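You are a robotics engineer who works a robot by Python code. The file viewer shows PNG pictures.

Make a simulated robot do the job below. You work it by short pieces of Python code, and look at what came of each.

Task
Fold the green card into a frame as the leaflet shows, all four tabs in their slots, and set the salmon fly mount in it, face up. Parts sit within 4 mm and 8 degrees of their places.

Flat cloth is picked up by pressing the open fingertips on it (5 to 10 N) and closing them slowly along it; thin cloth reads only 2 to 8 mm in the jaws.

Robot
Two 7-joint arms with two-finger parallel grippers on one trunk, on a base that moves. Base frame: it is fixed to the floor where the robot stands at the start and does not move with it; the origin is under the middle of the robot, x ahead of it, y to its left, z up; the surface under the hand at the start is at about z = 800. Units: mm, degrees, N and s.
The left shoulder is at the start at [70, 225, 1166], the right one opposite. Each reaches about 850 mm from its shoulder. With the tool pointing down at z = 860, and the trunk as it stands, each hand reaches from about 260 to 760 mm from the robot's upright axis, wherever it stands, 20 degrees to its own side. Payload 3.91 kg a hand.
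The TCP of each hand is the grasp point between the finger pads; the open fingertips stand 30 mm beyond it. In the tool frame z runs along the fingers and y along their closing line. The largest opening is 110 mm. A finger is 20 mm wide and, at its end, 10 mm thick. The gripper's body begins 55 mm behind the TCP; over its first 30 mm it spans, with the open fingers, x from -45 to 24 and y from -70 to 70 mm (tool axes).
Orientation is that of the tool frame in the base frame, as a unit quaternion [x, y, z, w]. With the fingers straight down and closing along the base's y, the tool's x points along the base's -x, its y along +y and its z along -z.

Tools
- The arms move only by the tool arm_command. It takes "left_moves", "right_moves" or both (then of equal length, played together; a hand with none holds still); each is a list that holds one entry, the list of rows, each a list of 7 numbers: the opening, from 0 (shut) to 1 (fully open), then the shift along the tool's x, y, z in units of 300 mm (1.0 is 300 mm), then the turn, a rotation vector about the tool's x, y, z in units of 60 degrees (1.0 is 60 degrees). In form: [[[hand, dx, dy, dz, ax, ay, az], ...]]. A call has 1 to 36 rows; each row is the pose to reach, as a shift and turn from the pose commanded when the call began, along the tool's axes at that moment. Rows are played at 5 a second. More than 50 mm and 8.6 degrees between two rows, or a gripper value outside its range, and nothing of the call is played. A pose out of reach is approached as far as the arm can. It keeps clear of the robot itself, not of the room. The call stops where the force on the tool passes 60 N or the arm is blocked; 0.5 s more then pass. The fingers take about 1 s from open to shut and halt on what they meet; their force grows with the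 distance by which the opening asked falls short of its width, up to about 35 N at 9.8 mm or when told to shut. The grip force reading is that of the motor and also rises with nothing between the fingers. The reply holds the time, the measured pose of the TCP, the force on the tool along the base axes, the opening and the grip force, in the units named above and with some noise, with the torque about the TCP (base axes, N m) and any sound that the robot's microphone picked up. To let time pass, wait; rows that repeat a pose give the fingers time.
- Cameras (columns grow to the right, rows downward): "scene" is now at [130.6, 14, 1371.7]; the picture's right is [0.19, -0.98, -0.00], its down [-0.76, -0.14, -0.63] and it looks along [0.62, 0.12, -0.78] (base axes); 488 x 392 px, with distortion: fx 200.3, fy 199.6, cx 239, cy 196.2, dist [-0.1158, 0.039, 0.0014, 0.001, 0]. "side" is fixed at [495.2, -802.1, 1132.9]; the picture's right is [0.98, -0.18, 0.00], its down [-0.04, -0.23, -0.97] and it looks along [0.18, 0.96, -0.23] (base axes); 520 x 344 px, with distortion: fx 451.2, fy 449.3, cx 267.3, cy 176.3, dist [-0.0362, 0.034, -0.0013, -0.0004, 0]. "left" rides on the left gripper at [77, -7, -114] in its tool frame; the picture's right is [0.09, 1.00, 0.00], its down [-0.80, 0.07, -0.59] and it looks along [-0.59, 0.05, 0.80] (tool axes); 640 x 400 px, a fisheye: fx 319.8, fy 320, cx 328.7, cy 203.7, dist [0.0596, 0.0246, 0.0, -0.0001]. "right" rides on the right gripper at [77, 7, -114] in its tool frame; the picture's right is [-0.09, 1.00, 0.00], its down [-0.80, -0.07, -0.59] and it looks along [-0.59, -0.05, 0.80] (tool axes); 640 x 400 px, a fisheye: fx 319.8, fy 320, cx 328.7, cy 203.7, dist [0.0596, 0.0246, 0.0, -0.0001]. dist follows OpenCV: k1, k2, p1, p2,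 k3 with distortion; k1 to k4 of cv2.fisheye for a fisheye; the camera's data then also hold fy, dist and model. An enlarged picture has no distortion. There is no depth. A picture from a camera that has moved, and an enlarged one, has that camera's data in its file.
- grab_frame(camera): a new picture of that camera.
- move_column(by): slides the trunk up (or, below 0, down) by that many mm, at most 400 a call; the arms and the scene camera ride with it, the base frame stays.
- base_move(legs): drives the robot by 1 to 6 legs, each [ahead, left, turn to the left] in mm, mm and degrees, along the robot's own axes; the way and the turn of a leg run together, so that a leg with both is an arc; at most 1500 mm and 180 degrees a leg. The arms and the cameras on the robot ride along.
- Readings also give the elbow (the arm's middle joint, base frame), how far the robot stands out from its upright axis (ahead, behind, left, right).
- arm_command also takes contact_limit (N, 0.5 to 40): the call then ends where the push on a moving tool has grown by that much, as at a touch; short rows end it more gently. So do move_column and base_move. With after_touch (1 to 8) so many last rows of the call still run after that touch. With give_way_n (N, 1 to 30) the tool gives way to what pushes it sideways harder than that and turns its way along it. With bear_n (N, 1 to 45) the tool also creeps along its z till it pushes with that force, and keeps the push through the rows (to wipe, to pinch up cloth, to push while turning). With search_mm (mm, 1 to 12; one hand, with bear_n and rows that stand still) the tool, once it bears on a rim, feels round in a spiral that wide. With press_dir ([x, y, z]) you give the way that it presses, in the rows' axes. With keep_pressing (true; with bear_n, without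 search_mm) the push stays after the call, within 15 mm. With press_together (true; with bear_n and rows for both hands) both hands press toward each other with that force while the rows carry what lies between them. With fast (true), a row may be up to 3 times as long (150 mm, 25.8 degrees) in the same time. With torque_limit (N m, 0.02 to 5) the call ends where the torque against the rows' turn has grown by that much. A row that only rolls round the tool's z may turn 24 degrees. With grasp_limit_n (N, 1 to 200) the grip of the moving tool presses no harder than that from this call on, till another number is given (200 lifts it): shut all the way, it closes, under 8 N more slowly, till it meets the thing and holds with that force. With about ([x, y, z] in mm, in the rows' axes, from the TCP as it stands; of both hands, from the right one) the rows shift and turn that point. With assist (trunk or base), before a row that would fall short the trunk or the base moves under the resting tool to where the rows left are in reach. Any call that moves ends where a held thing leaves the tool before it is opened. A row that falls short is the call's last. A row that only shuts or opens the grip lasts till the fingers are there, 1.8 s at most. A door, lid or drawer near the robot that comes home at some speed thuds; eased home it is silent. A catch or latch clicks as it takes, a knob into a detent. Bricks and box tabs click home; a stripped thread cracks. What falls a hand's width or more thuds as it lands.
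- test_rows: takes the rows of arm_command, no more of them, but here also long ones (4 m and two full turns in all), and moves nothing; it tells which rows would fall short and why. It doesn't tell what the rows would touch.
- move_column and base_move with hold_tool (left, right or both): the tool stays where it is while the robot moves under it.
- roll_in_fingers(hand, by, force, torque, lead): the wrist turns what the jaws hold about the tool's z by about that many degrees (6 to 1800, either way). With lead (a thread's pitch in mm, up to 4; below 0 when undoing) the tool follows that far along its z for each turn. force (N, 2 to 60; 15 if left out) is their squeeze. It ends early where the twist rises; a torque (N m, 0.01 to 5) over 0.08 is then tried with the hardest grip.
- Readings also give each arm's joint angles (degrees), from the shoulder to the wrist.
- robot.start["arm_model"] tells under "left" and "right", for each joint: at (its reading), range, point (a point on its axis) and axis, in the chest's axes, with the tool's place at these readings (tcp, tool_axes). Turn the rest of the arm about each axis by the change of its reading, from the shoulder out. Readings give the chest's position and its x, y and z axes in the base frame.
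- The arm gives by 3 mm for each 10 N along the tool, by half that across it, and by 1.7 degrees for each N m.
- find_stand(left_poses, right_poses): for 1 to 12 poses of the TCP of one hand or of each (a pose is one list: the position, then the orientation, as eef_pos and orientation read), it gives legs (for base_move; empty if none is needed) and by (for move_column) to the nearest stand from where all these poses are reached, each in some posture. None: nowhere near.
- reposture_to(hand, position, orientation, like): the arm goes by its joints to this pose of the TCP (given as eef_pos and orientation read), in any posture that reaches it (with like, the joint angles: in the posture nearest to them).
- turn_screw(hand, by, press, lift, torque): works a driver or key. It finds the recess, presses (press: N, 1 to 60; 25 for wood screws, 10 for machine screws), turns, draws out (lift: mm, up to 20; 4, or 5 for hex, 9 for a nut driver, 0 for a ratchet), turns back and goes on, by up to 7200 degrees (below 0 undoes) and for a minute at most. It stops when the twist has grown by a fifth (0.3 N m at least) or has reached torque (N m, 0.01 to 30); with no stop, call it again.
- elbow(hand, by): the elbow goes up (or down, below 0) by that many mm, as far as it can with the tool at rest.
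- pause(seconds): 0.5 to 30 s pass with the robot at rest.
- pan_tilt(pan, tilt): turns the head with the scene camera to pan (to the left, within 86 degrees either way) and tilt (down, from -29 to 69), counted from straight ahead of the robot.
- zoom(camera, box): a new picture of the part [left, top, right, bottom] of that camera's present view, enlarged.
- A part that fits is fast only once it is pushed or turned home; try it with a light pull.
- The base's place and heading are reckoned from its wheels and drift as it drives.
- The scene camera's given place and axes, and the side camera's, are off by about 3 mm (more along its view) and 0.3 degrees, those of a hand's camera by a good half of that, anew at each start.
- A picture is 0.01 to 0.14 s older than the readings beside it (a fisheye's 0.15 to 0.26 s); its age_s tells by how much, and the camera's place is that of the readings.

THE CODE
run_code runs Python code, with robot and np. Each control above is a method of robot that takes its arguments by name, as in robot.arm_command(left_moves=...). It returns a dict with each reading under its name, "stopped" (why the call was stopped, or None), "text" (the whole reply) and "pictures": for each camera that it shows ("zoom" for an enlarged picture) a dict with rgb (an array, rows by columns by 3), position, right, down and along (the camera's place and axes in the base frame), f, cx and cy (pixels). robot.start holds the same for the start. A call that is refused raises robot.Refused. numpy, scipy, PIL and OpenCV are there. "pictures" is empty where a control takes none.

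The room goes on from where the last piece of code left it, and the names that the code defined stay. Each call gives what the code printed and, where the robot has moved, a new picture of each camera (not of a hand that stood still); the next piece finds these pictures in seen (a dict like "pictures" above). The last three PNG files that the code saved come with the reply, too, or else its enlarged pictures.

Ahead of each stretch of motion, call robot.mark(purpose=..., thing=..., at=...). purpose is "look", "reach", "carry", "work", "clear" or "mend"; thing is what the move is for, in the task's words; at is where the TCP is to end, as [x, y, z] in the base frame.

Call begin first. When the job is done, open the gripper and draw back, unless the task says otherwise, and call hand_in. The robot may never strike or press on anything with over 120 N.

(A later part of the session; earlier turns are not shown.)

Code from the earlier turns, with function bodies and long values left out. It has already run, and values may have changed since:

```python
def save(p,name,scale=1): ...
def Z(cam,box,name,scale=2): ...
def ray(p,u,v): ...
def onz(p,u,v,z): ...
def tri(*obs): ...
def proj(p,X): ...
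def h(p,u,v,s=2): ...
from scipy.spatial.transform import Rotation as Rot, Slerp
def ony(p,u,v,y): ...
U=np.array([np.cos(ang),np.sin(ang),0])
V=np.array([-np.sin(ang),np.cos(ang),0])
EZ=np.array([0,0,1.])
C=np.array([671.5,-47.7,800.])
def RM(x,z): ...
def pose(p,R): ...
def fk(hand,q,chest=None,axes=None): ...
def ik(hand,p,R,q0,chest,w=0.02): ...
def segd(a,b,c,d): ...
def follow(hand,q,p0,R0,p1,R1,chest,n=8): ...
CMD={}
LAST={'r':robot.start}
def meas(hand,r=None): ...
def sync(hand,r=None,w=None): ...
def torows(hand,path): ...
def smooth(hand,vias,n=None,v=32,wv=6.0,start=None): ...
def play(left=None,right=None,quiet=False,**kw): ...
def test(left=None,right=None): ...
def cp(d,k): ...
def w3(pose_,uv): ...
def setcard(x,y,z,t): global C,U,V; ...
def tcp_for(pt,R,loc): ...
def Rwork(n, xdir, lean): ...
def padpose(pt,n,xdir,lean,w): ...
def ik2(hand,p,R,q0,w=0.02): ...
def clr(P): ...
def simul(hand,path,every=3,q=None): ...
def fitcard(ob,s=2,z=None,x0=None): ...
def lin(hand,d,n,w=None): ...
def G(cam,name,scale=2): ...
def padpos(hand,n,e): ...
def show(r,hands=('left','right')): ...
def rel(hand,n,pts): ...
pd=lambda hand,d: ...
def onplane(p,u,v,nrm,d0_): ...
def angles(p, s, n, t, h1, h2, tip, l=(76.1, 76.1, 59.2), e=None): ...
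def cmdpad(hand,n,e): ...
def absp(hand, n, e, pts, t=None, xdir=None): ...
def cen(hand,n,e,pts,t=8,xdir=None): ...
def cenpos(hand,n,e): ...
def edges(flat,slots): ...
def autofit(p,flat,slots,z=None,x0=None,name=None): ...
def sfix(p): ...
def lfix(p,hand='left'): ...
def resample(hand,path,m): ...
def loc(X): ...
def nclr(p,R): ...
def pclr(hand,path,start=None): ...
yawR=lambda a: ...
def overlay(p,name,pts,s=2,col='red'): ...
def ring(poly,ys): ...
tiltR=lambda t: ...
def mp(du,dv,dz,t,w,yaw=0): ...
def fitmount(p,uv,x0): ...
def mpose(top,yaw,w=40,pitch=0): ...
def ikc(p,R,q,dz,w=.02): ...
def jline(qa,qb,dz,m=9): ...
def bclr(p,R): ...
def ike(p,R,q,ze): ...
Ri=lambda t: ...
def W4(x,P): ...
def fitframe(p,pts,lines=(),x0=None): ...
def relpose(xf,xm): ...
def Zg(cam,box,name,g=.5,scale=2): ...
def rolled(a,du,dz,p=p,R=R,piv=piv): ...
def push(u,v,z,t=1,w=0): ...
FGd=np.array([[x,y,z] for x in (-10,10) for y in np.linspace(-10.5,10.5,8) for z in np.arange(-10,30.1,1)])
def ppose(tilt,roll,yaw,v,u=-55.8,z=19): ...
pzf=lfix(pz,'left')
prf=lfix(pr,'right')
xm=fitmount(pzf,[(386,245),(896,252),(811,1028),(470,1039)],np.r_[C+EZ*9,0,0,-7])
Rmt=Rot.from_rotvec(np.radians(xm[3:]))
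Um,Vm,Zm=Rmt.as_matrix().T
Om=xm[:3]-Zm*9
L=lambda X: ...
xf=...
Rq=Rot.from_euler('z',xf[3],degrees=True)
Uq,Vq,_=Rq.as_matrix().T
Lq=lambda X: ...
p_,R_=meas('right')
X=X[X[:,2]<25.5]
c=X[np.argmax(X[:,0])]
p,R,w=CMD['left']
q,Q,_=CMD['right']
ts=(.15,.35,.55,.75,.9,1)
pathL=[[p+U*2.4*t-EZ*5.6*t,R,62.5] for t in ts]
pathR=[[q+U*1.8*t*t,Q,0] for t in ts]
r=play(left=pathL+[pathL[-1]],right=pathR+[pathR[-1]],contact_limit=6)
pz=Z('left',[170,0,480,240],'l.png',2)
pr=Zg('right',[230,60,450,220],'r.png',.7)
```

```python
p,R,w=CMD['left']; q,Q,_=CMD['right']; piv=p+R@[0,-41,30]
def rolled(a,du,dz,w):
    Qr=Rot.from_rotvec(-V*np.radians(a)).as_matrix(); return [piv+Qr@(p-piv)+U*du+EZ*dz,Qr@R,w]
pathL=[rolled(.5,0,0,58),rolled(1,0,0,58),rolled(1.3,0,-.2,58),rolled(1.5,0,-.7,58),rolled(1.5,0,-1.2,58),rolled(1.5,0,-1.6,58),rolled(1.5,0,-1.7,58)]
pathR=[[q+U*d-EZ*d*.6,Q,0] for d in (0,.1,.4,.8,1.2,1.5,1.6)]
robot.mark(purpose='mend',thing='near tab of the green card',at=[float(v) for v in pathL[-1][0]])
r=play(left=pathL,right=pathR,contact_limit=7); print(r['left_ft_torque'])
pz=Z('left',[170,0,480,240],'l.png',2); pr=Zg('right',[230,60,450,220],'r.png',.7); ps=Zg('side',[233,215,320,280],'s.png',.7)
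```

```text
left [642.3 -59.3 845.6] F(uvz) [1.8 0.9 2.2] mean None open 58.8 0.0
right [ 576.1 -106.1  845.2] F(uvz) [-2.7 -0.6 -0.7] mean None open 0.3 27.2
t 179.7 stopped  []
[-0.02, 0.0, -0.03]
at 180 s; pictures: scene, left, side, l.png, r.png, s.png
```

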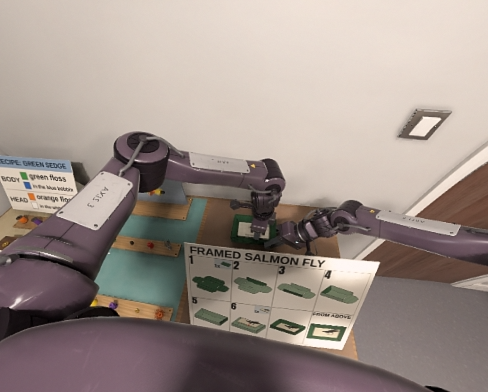

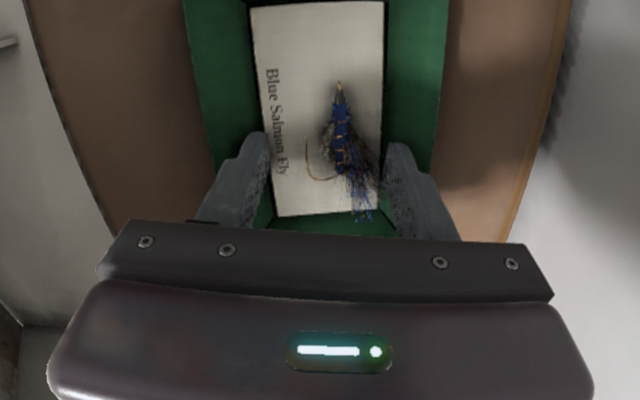

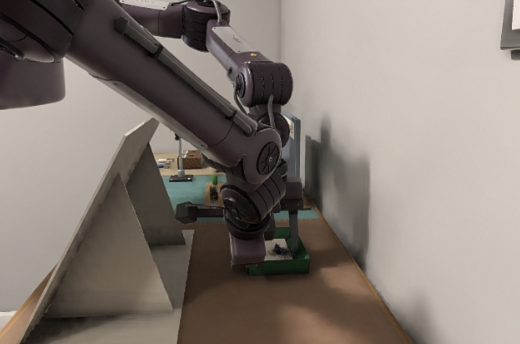

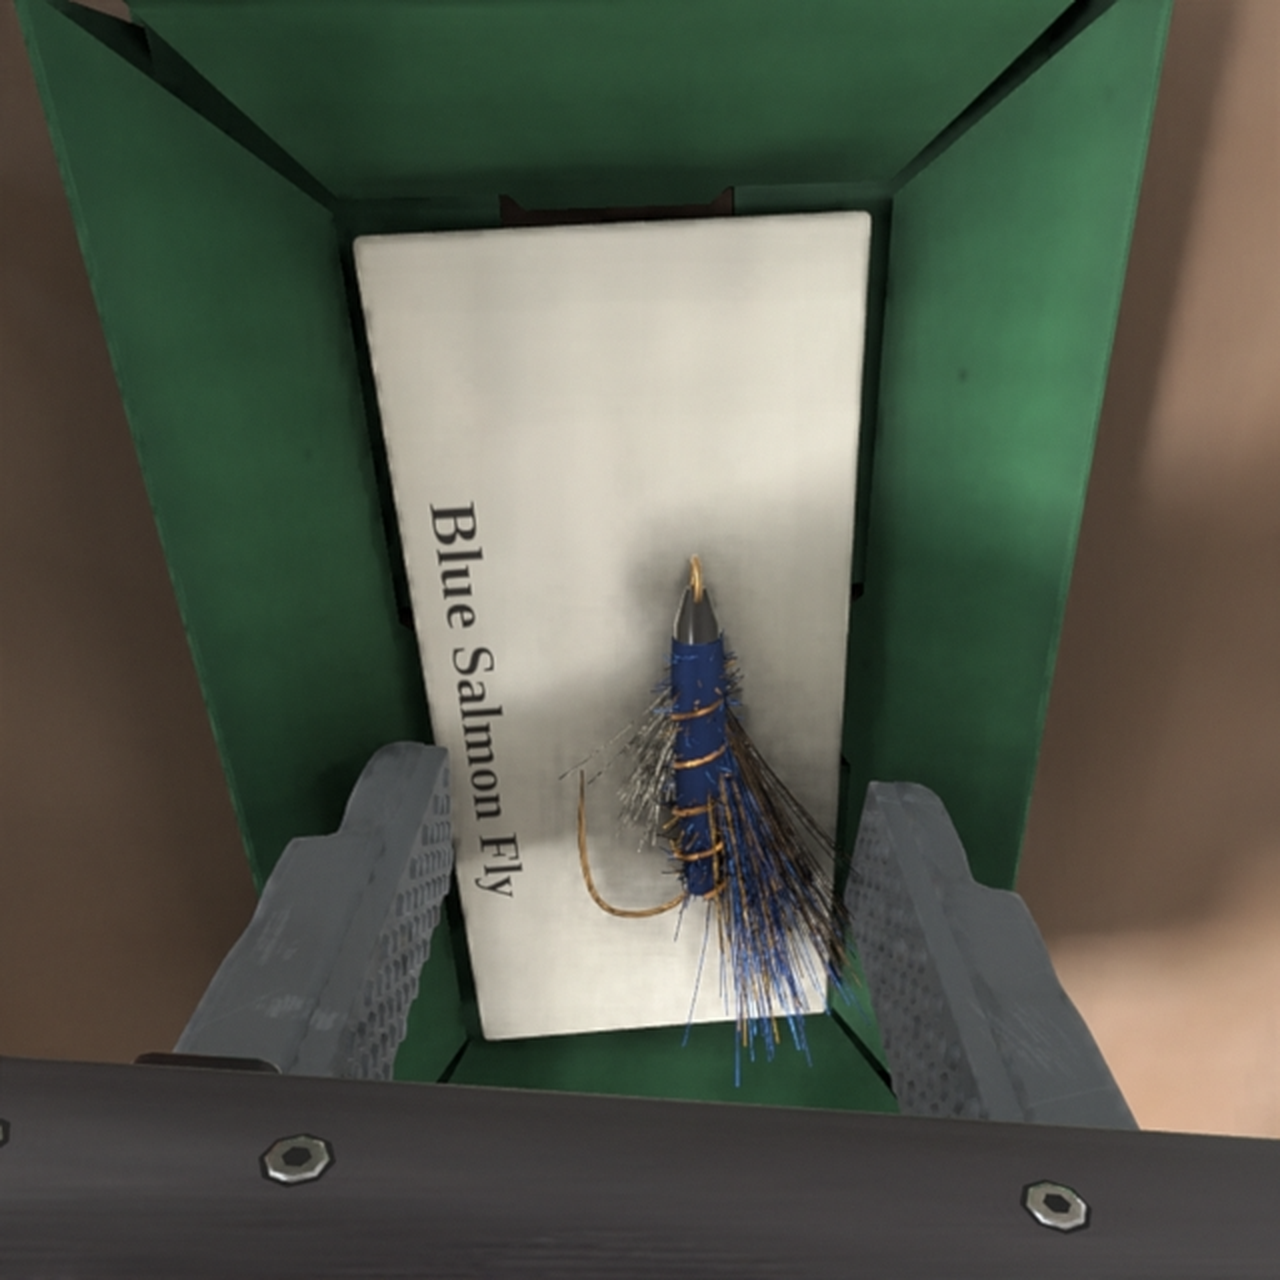

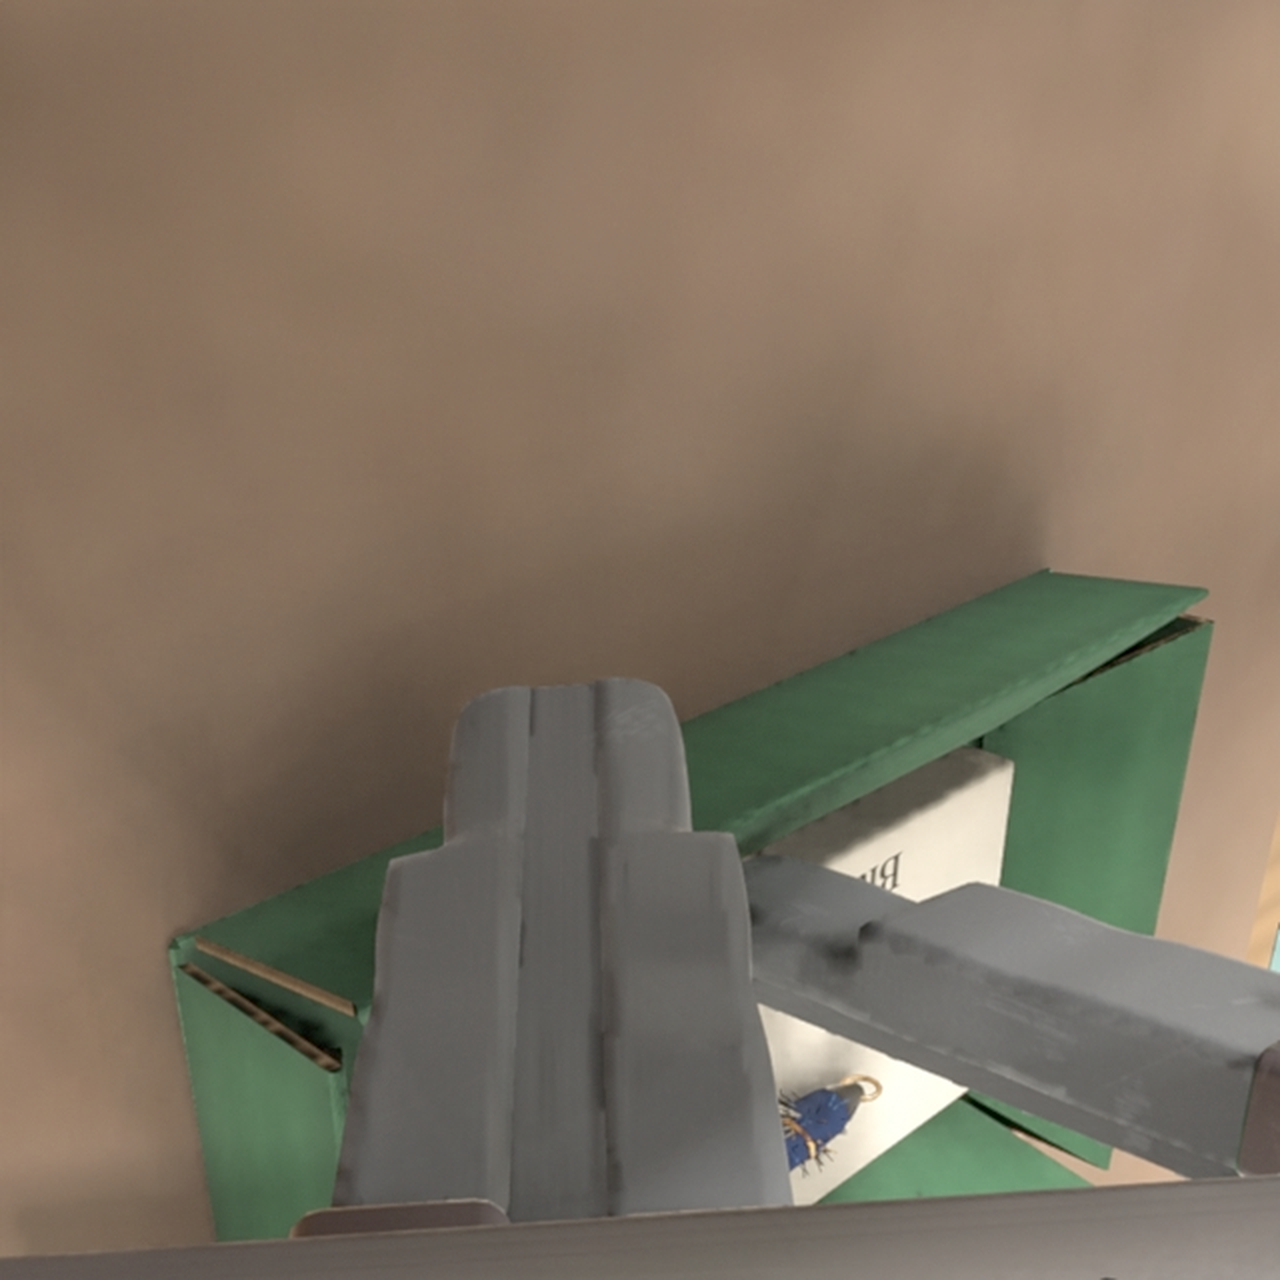

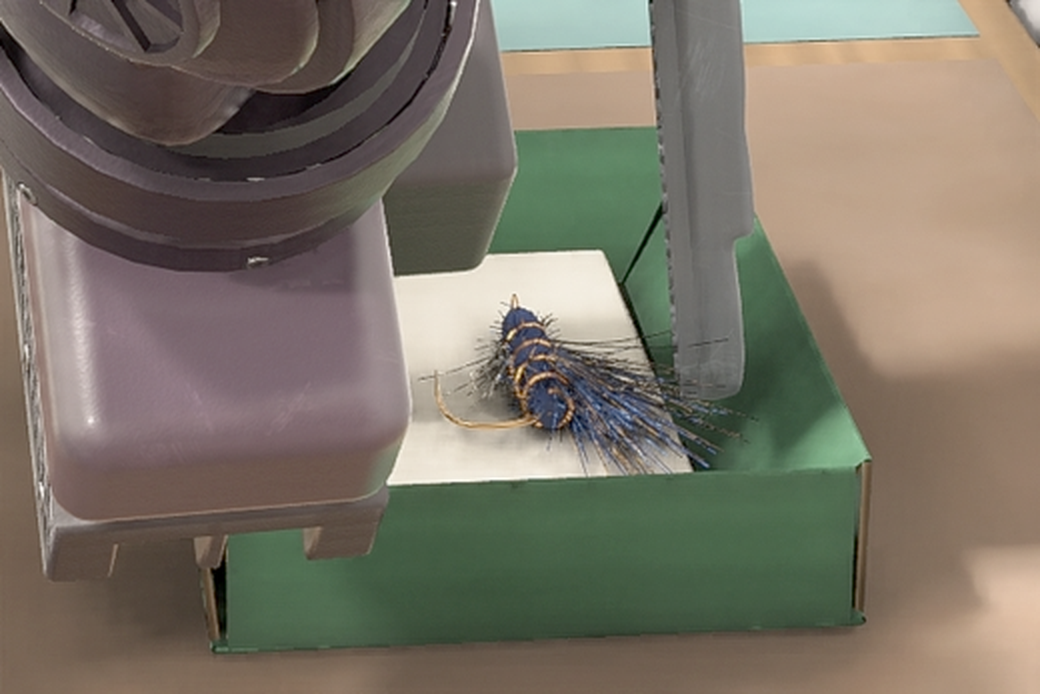

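```python
TH=8.3
def state(pz,mc,pc=None,slot=()):
    pzf=lfix(pz,'left'); xm=fitmount(pzf,mc,np.r_[C+EZ*9,0,0,-5])
    Rmt=Rot.from_rotvec(np.radians(xm[3:])); Um,Vm,Zm=Rmt.as_matrix().T; Om=xm[:3]-Zm*TH
    L=lambda X:Rmt.inv().apply(X-Om)
    if pc: print('panel right corner',L(onplane(*h(pzf,*pc),Vm,Om@Vm-59.2)))
    print('slot',[L(onplane(*h(pzf,*a),Zm,Om@Zm)) for a in slot])
    p_,R_=meas('left'); hw=LAST['r']['left_opening']/2
    for nm,y in (('near outer',-hw-11),('near pad',-hw),('far pad',hw),('far outer',hw+11)): print(nm,[L(p_+R_@[x,y+.7,30]) for x in (-10,10)])
    return xm
xm=state(pz,[(352,236),(872,210),(826,1012),(483,1040)],(470,1039),((499,222),(733,212)))
prf=lfix(pr,'right')
xf=fitframe(prf,[((170,944),(-51.6,-78.6,-1)),((1048,569),(-51.6,78.6,-1)),((337,1071),(-49.2,-78.4,25.5)),((1213,622),(-49.2,78.4,25.5))])
Rq=Rot.from_euler('z',xf[3],degrees=True); Uq,Vq,_=Rq.as_matrix().T; Lq=lambda X:Rq.inv().apply(X-xf[:3])
print('ridge',Lq(onplane(*h(prf,357,1004),Vq,xf[:3]@Vq-76.1)),Lq(onplane(*h(prf,1208,589),Vq,xf[:3]@Vq+76.1)))
```

```text
mount [646.09, -43.53, 810.16, -0.16, -0.03, -3.95] res [-0.1 -0.2 -0.   0.1 -0.2  0.1  0.4  0. ]
panel right corner [-32.5 -59.2   4.1]
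slot [array([-13.3,  57.3,  -0. ]), array([14.7, 57.2, -0. ])]
near outer [array([-40.7, -19.9,  10.3]), array([-38.1,  -0.1,  11.1])]
near pad [array([-29.8, -21.4,  11.1]), array([-27.3,  -1.5,  12. ])]
far pad [array([ 28.3, -29. ,  15.8]), array([30.9, -9.2, 16.6])]
far outer [array([ 39.2, -30.5,  16.7]), array([ 41.7, -10.6,  17.5])]
frame [645.73, -44.27, 802.5, -4.64] res [-1.6  0.2  1.2 -0.9  1.7 -0.1 -1.5  0.7]
ridge [-55.3 -76.1  25.8] [-54.7  76.1  25.3]
at 180 s; pictures: none, as the robot has not moved
```

```python
setcard(646.3,-44,802,-4.3)
p,R,w=CMD['left']
pathL=[[p-EZ*dz,R,ww] for dz,ww in ((0,55),(.4,52),(1.1,49.5),(1.9,49.5),(2.6,49.5),(3.0,49.5))]
robot.mark(purpose='mend',thing='near tab of the green card',at=[float(v) for v in pathL[-1][0]])
r=play(left=pathL); print(r['left_ft_torque'])
pz=Z('left',[170,0,480,240],'l.png',2); pr=Zg('right',[230,60,450,220],'r.png',.7,1); ps=Zg('side',[233,215,320,280],'s.png',.7)
```

```text
left [643.2 -60.3 844.5] F(uvz) [2.1 1.  6.1] mean None open 49.3 2.4
right [ 576.1 -105.9  845.5] F(uvz) [-2.  -0.1  1.9] mean None open 0.3 27.3
t 181.5 stopped  []
[-0.01, 0.06, 0.01]
at 182 s; pictures: scene, left, side, l.png, r.png, s.png
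```

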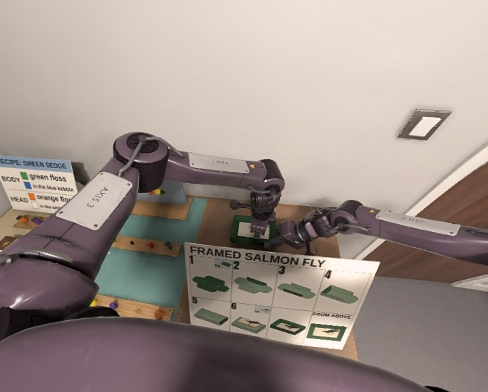

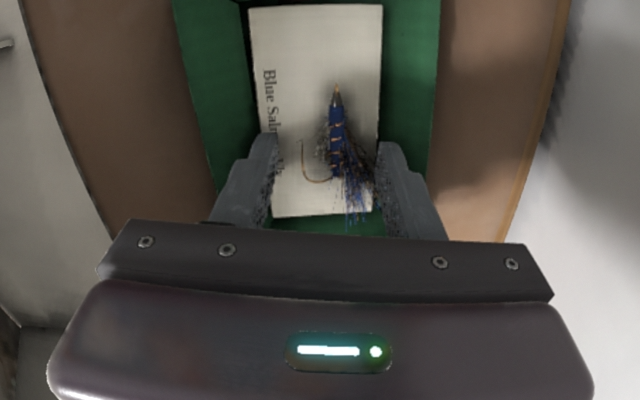

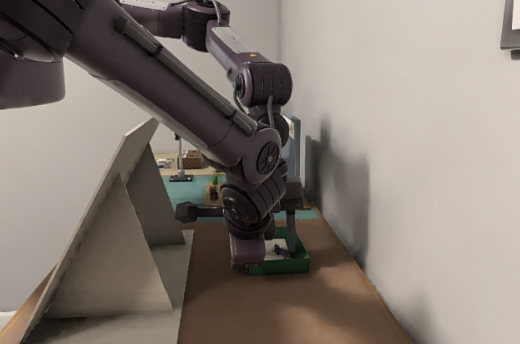

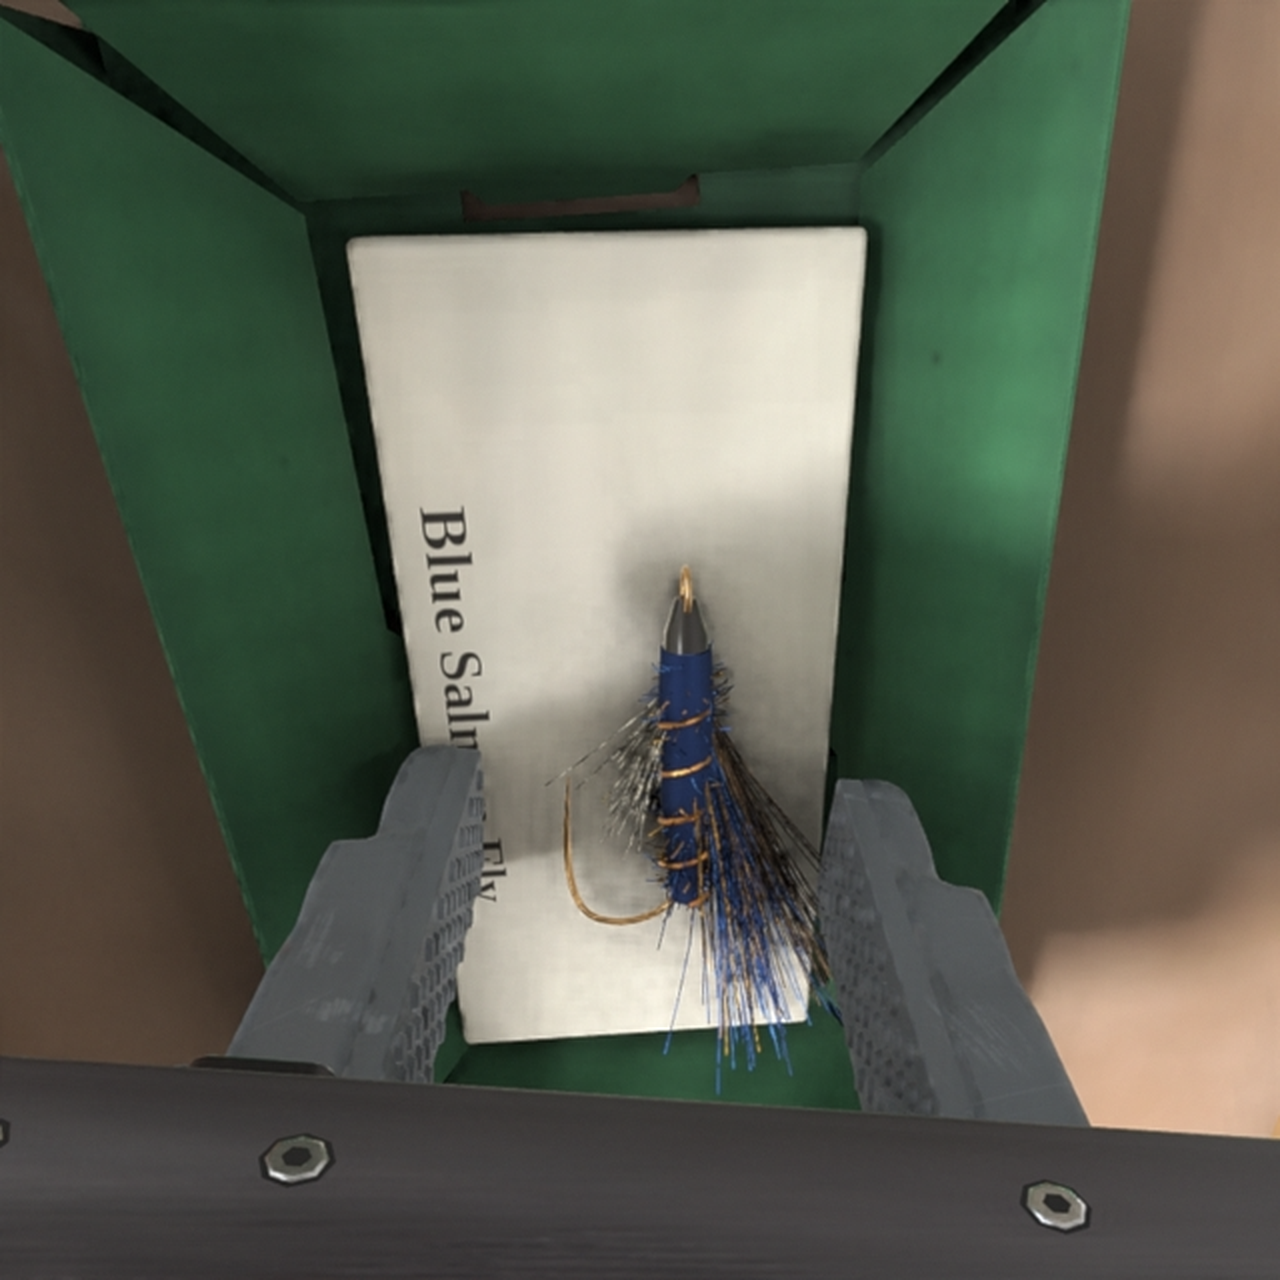

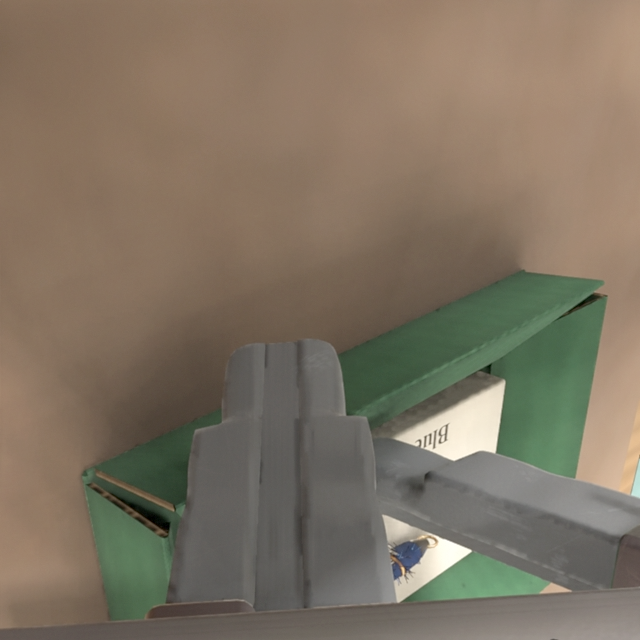

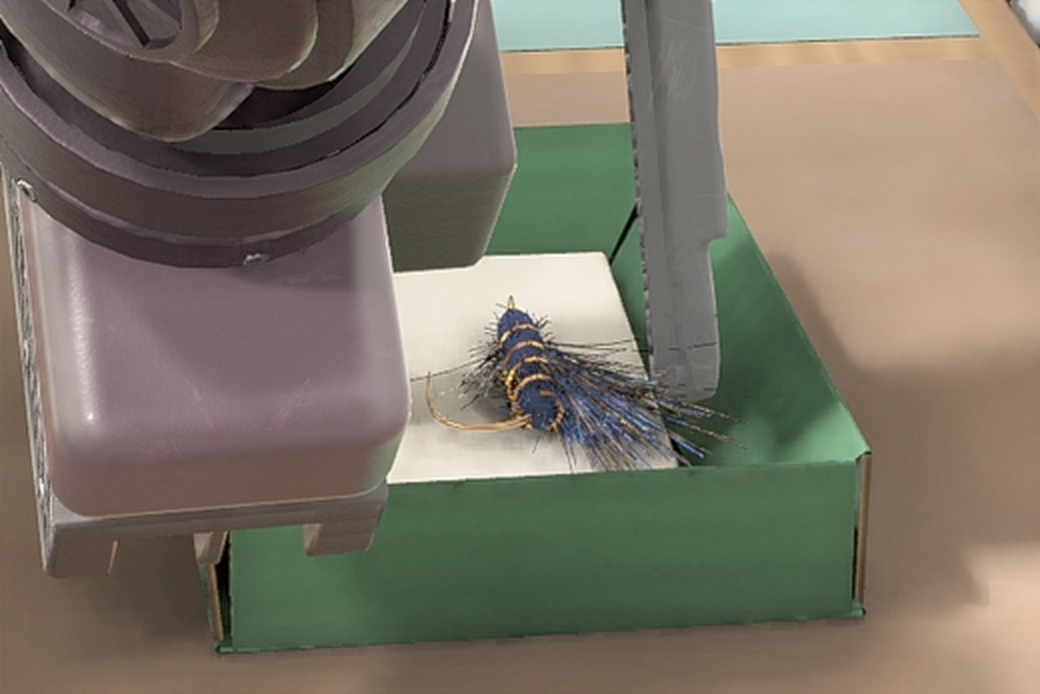

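```python
xm=state(pz,[(345,238),(867,226),(806,1021),(466,1044)],None,((465,220),(700,206)))
pzf=lfix(pz,'left')
xf=fitframe(pzf,[((465,220),(-13.7,57.8,0)),((700,206),(13.7,57.8,0)),((308,203),(-32.3,60.3,1.6)),((862,162),(32.3,60.3,1.6))],[((1131,0),[53,-76,25.3],[53,76,25.3]),((1001,925),[53,-76,25.3],[53,76,25.3])],x0=np.r_[C,-2]); relpose(xf,xm)
Rq=Rot.from_euler('z',xf[3],degrees=True); Uq,Vq,_=Rq.as_matrix().T; Lq=lambda X:Rq.inv().apply(X-xf[:3])
print('tab root',Lq(onplane(*h(pzf,386,629),Vq,xf[:3]@Vq+12.6)))
p_,R_=meas('left'); hw=LAST['r']['left_opening']/2
for nm,y in (('near outer',-hw-11),('near pad',-hw)): print(nm,[Lq(p_+R_@[x,y+.7,30]) for x in (-10,10)])
pr=Zg('right',[230,60,450,220],'r.png',.7,2); p1=Zg('left',[215,70,315,170],'a.png'); pq=Zg('scene',[222,200,292,256],'q.png',.6)
```

```text
mount [644.64, -43.31, 809.89, 0.03, 0.12, -5.08] res [-0.1 -0.1 -0.   0.2  0.6 -0.2 -0.4 -0.1]
slot [array([-16.5,  58. ,  -0. ]), array([11.3, 58.9, -0. ])]
near outer [array([-33. , -22.4,   9.7]), array([-30.9,  -2.5,  10.4])]
near pad [array([-22.1, -23.6,  10.6]), array([-20. ,  -3.7,  11.3])]
far pad [array([ 26.8, -28.9,  14.9]), array([28.9, -9. , 15.6])]
far outer [array([ 37.6, -30.1,  15.8]), array([ 39.7, -10.2,  16.6])]
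frame [644.83, -42.35, 799.62, -2.68] res [ 2.8 -0.5 -0.5 -1.8 -1.1  0.6 -2.9  1.4 -1.1 -0.4]
mount top in frame [-0.1 -1.  10.3] angles [ 0.   0.1 -2.4]
tab root [-32.2  12.6   5.6]
near outer [array([-34. , -22. ,  11.7]), array([-31.1,  -2.2,  12.4])]
near pad [array([-23.2, -23.6,  12.6]), array([-20.3,  -3.8,  13.4])]
at 182 s; pictures: r.png, a.png, q.png
```

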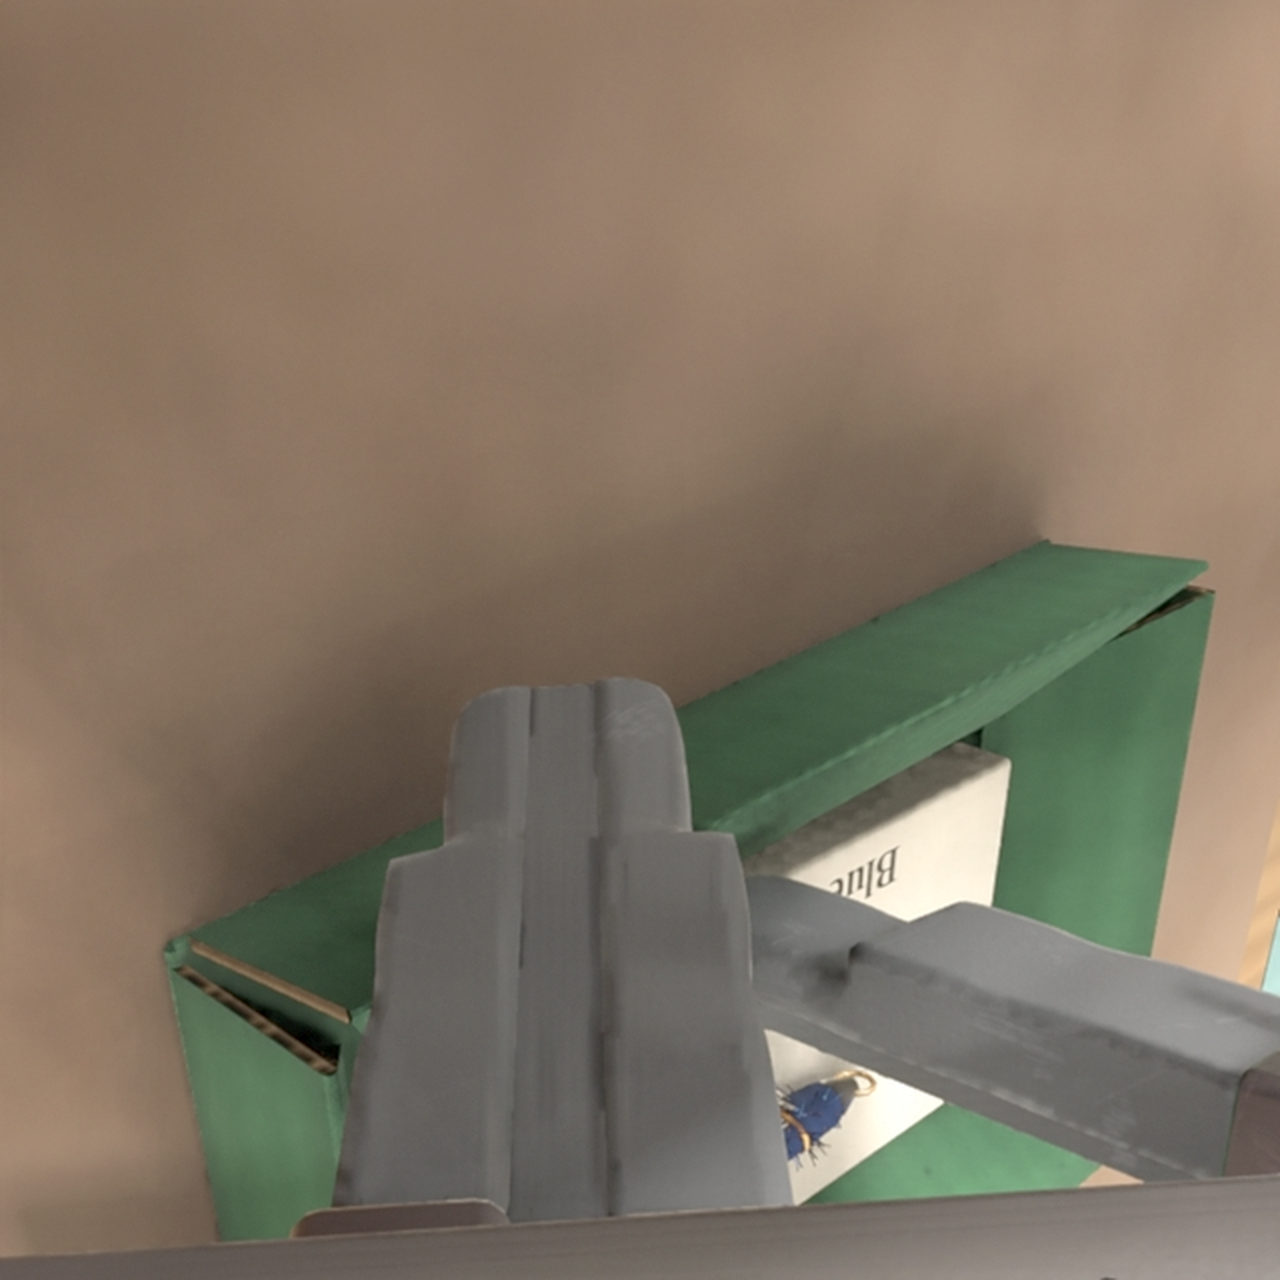

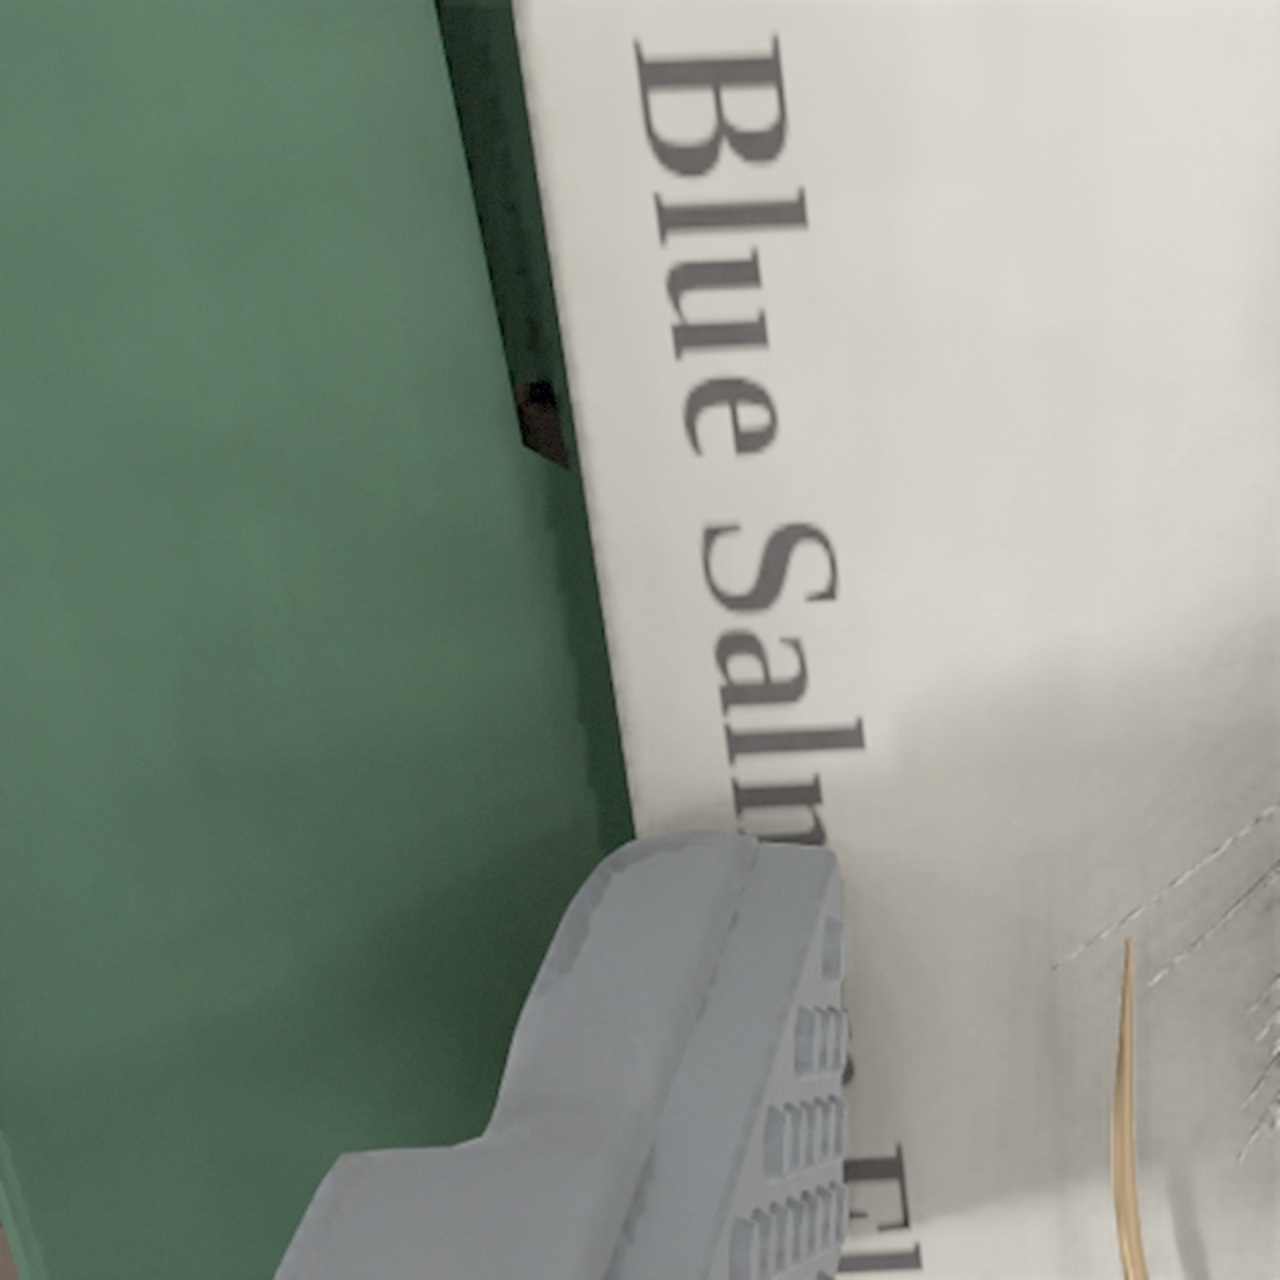

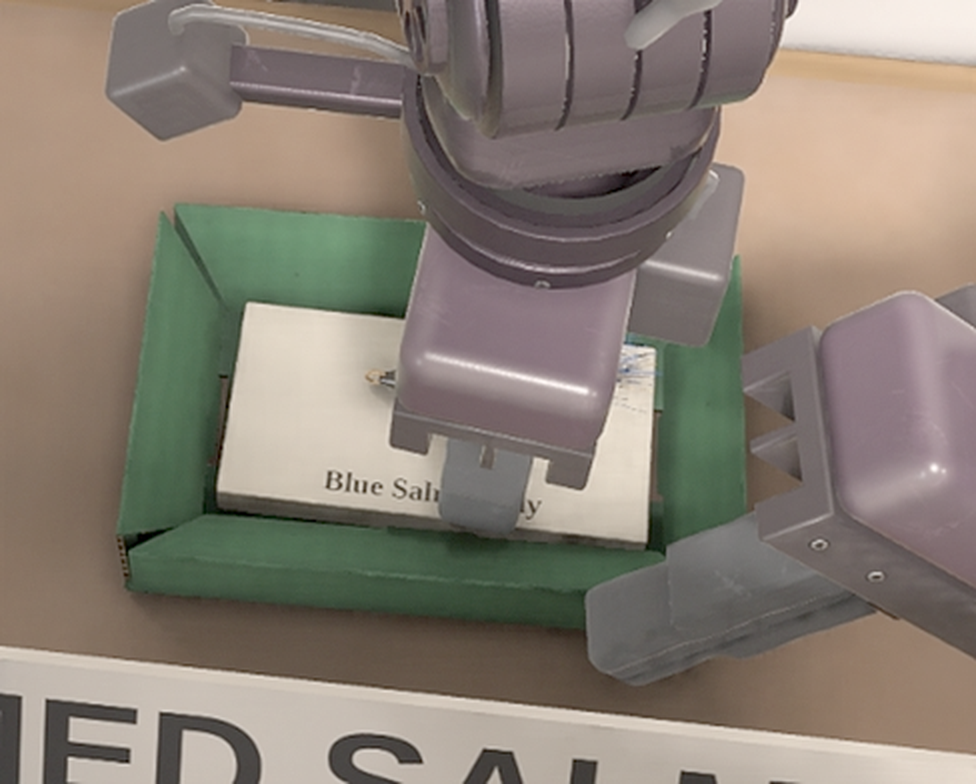

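```python
p,R,w=CMD['left']
robot.mark(purpose='mend',thing='near tab of the green card',at=[float(v) for v in p])
r=play(left=[[p,R,49.5]]*3,bear_n=14,press_dir=pd('left',-EZ),keep_pressing=True); print(r['left_ft_torque'])
q,Q,_=CMD['right']; setcard(644.8,-42.4,801.8,-2.7)
pathR=[[q+U*d,Q,0] for d in (.7,1.4,2.0,2.5,2.7,2.75)]
robot.mark(purpose='mend',thing='near wall of the green card',at=[float(v) for v in pathR[-1][0]])
r=play(right=pathR,contact_limit=5)
pz=Z('left',[160,0,470,240],'l.png',2); pr=Zg('right',[230,60,450,220],'r.png',.7,2); ps=Zg('side',[233,215,320,280],'s.png',.7)
```

```text
left [643.2 -60.2 844.4] F(uvz) [ 2.3  1.9 13.9] mean [2.34, 1.07, 12.19] open 49.2 1.4
right [ 576.1 -106.1  845.2] F(uvz) [-2.2  0.9  1.5] mean [-2.3, 0.2, 0.97] open 0.3 27.1
t 182.3 stopped  []
[-0.05, 0.22, 0.01]
left [643.2 -60.2 844.4] F(uvz) [ 2.4  1.4 15.9] mean None open 49.2 2.5
right [ 576.5 -106.1  845.2] F(uvz) [-5.5  0.2  1.1] mean None open 0.3 27.7
t 183.7 stopped  []
at 184 s; pictures: scene, side, l.png, r.png, s.png
```

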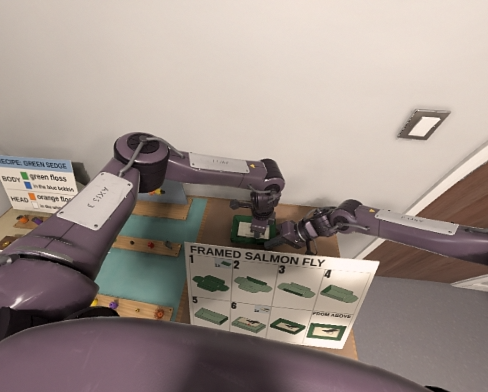

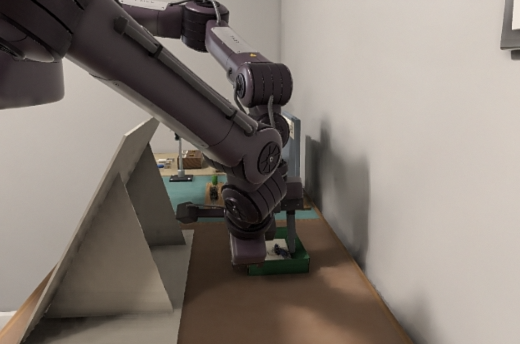

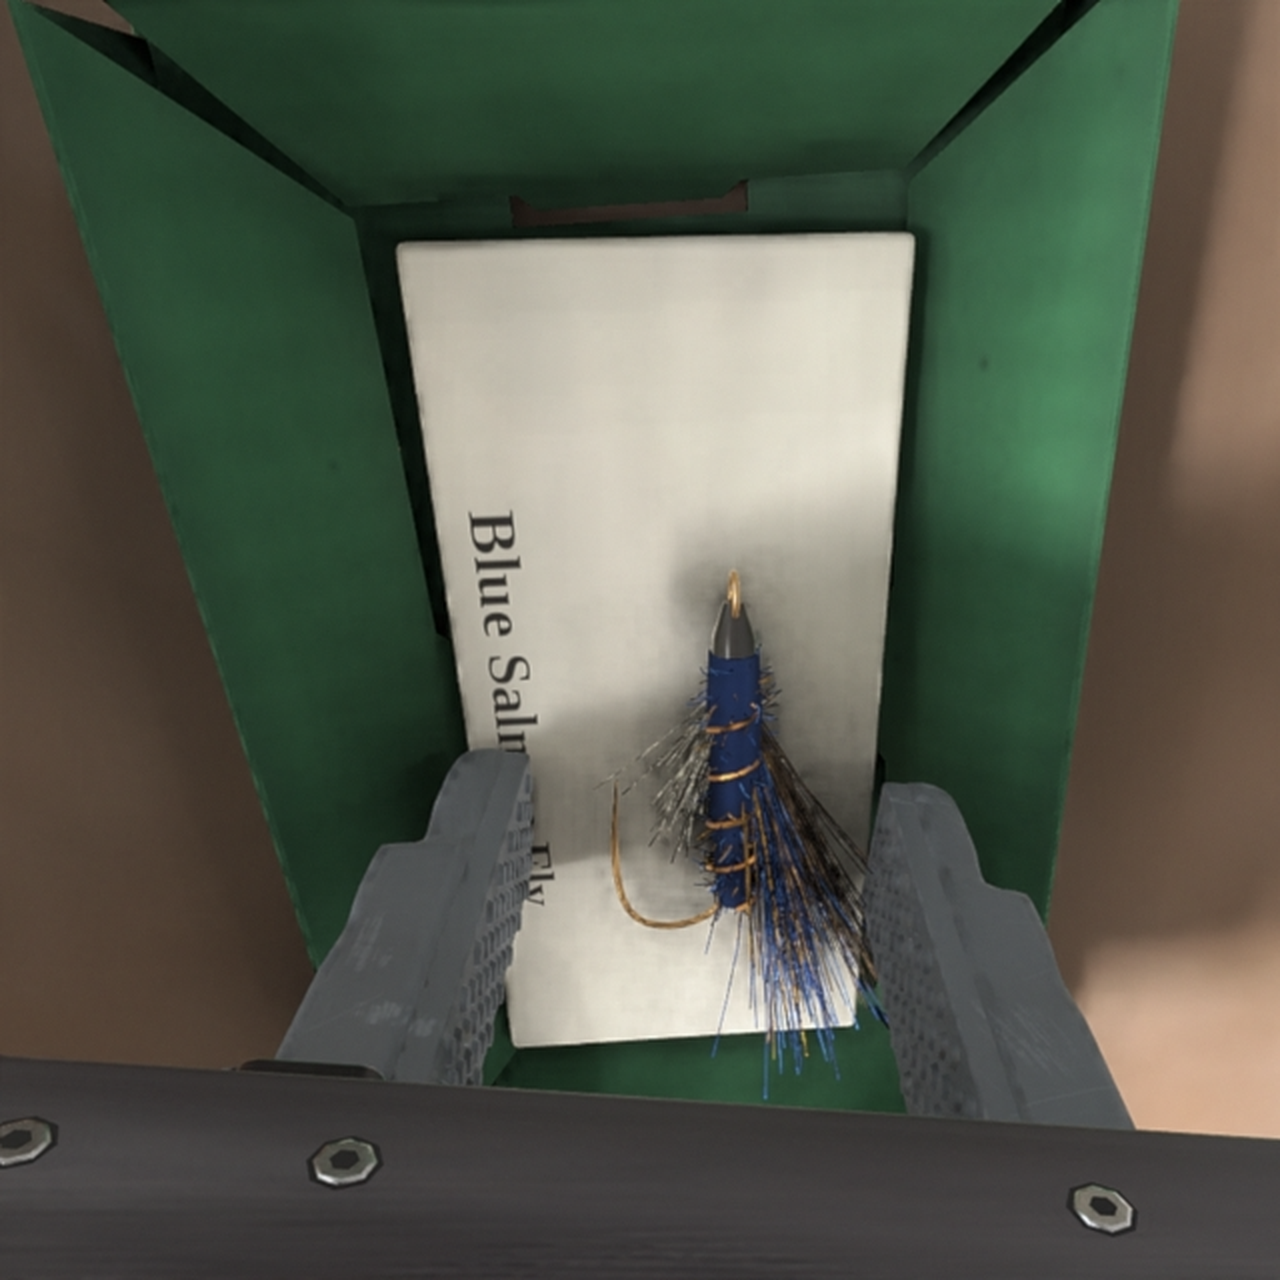

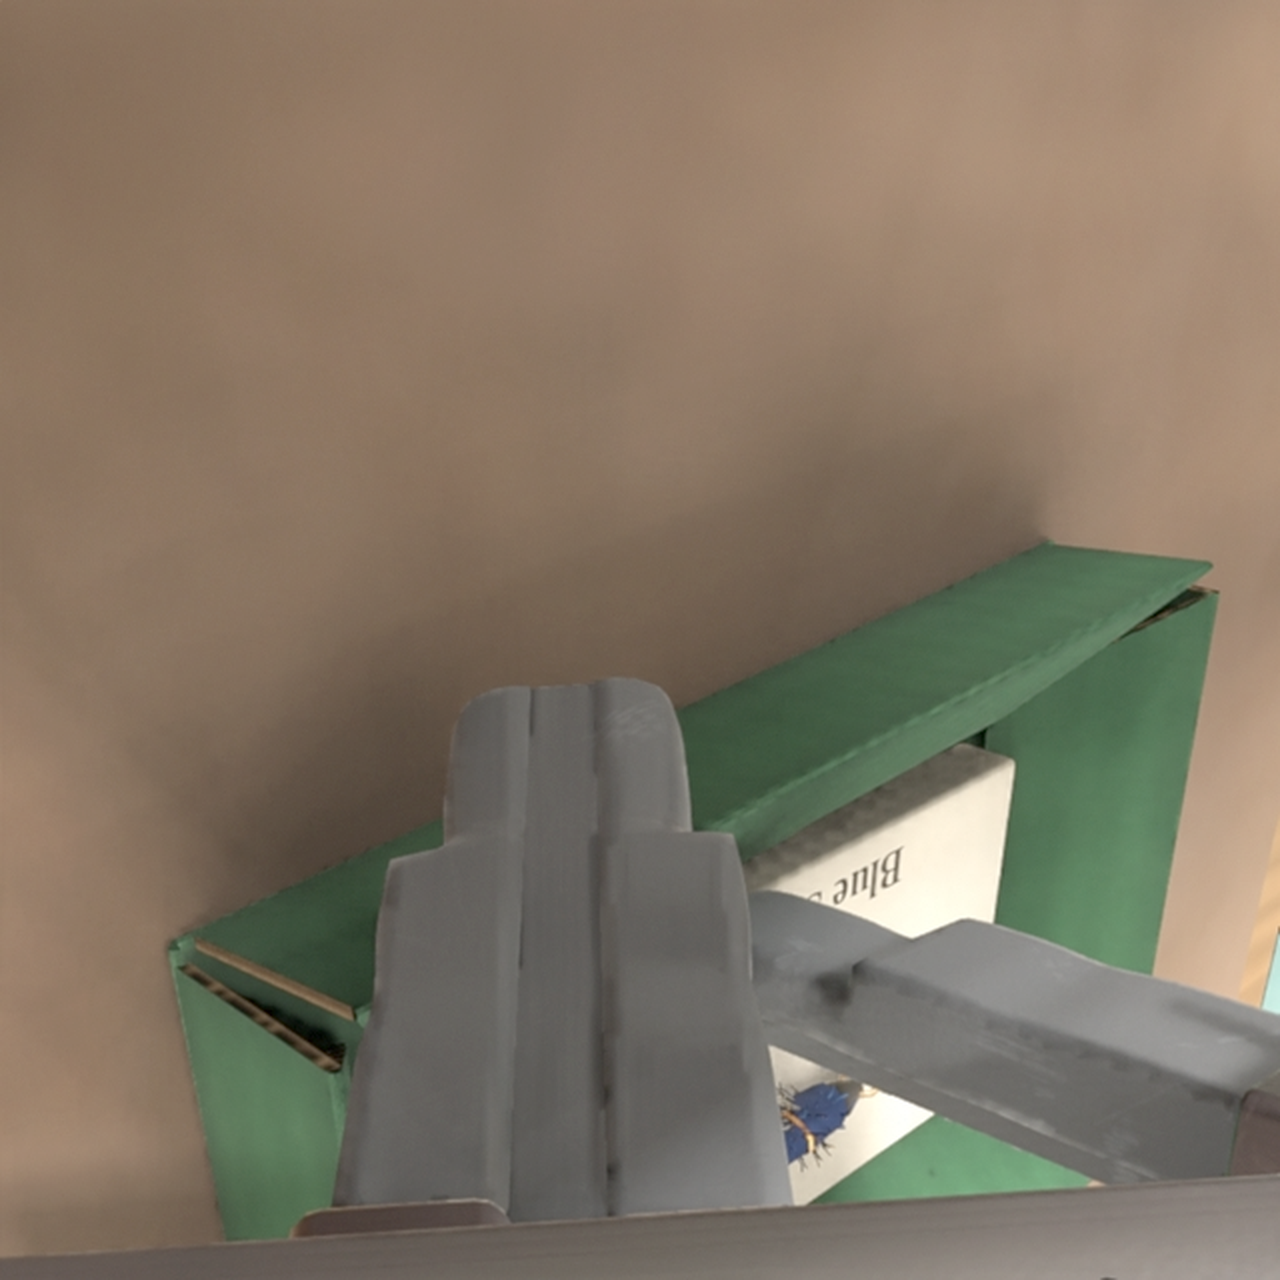

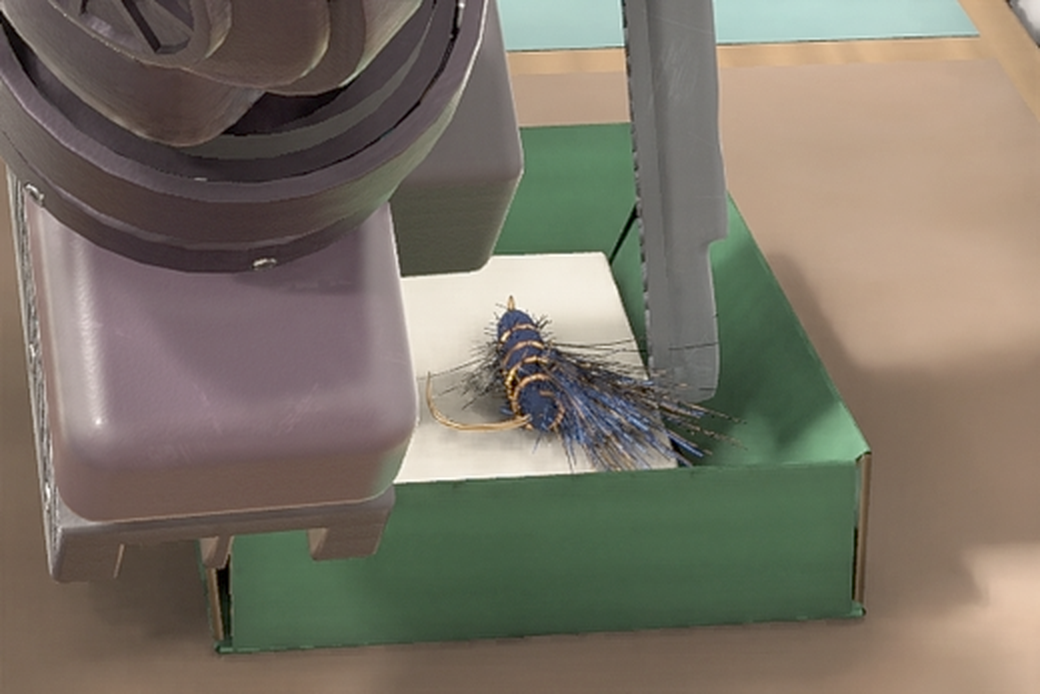

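```python
q,Q,_=CMD['right']
pathR=[[q+U*d,Q,0] for d in (.6,1.2,1.8,2.4,2.8,2.85)]
robot.mark(purpose='mend',thing='near wall of the green card',at=[float(v) for v in pathR[-1][0]])
r=play(right=pathR,contact_limit=5)
pz=Z('left',[160,0,470,240],'l.png',2); pr=Zg('right',[230,60,450,220],'r.png',.7,2); p1=Zg('left',[215,70,315,170],'a.png',.5,1)
```

```text
left [643.2 -60.3 844.3] F(uvz) [ 3.1  2.6 13.3] mean None open 49.3 1.9
right [ 580.4 -106.3  844.5] F(uvz) [-5.4 -0.3  1.8] mean None open 0.3 27.6
t 185.1 stopped  []
at 185 s; pictures: scene, right, side, l.png, r.png, a.png
```

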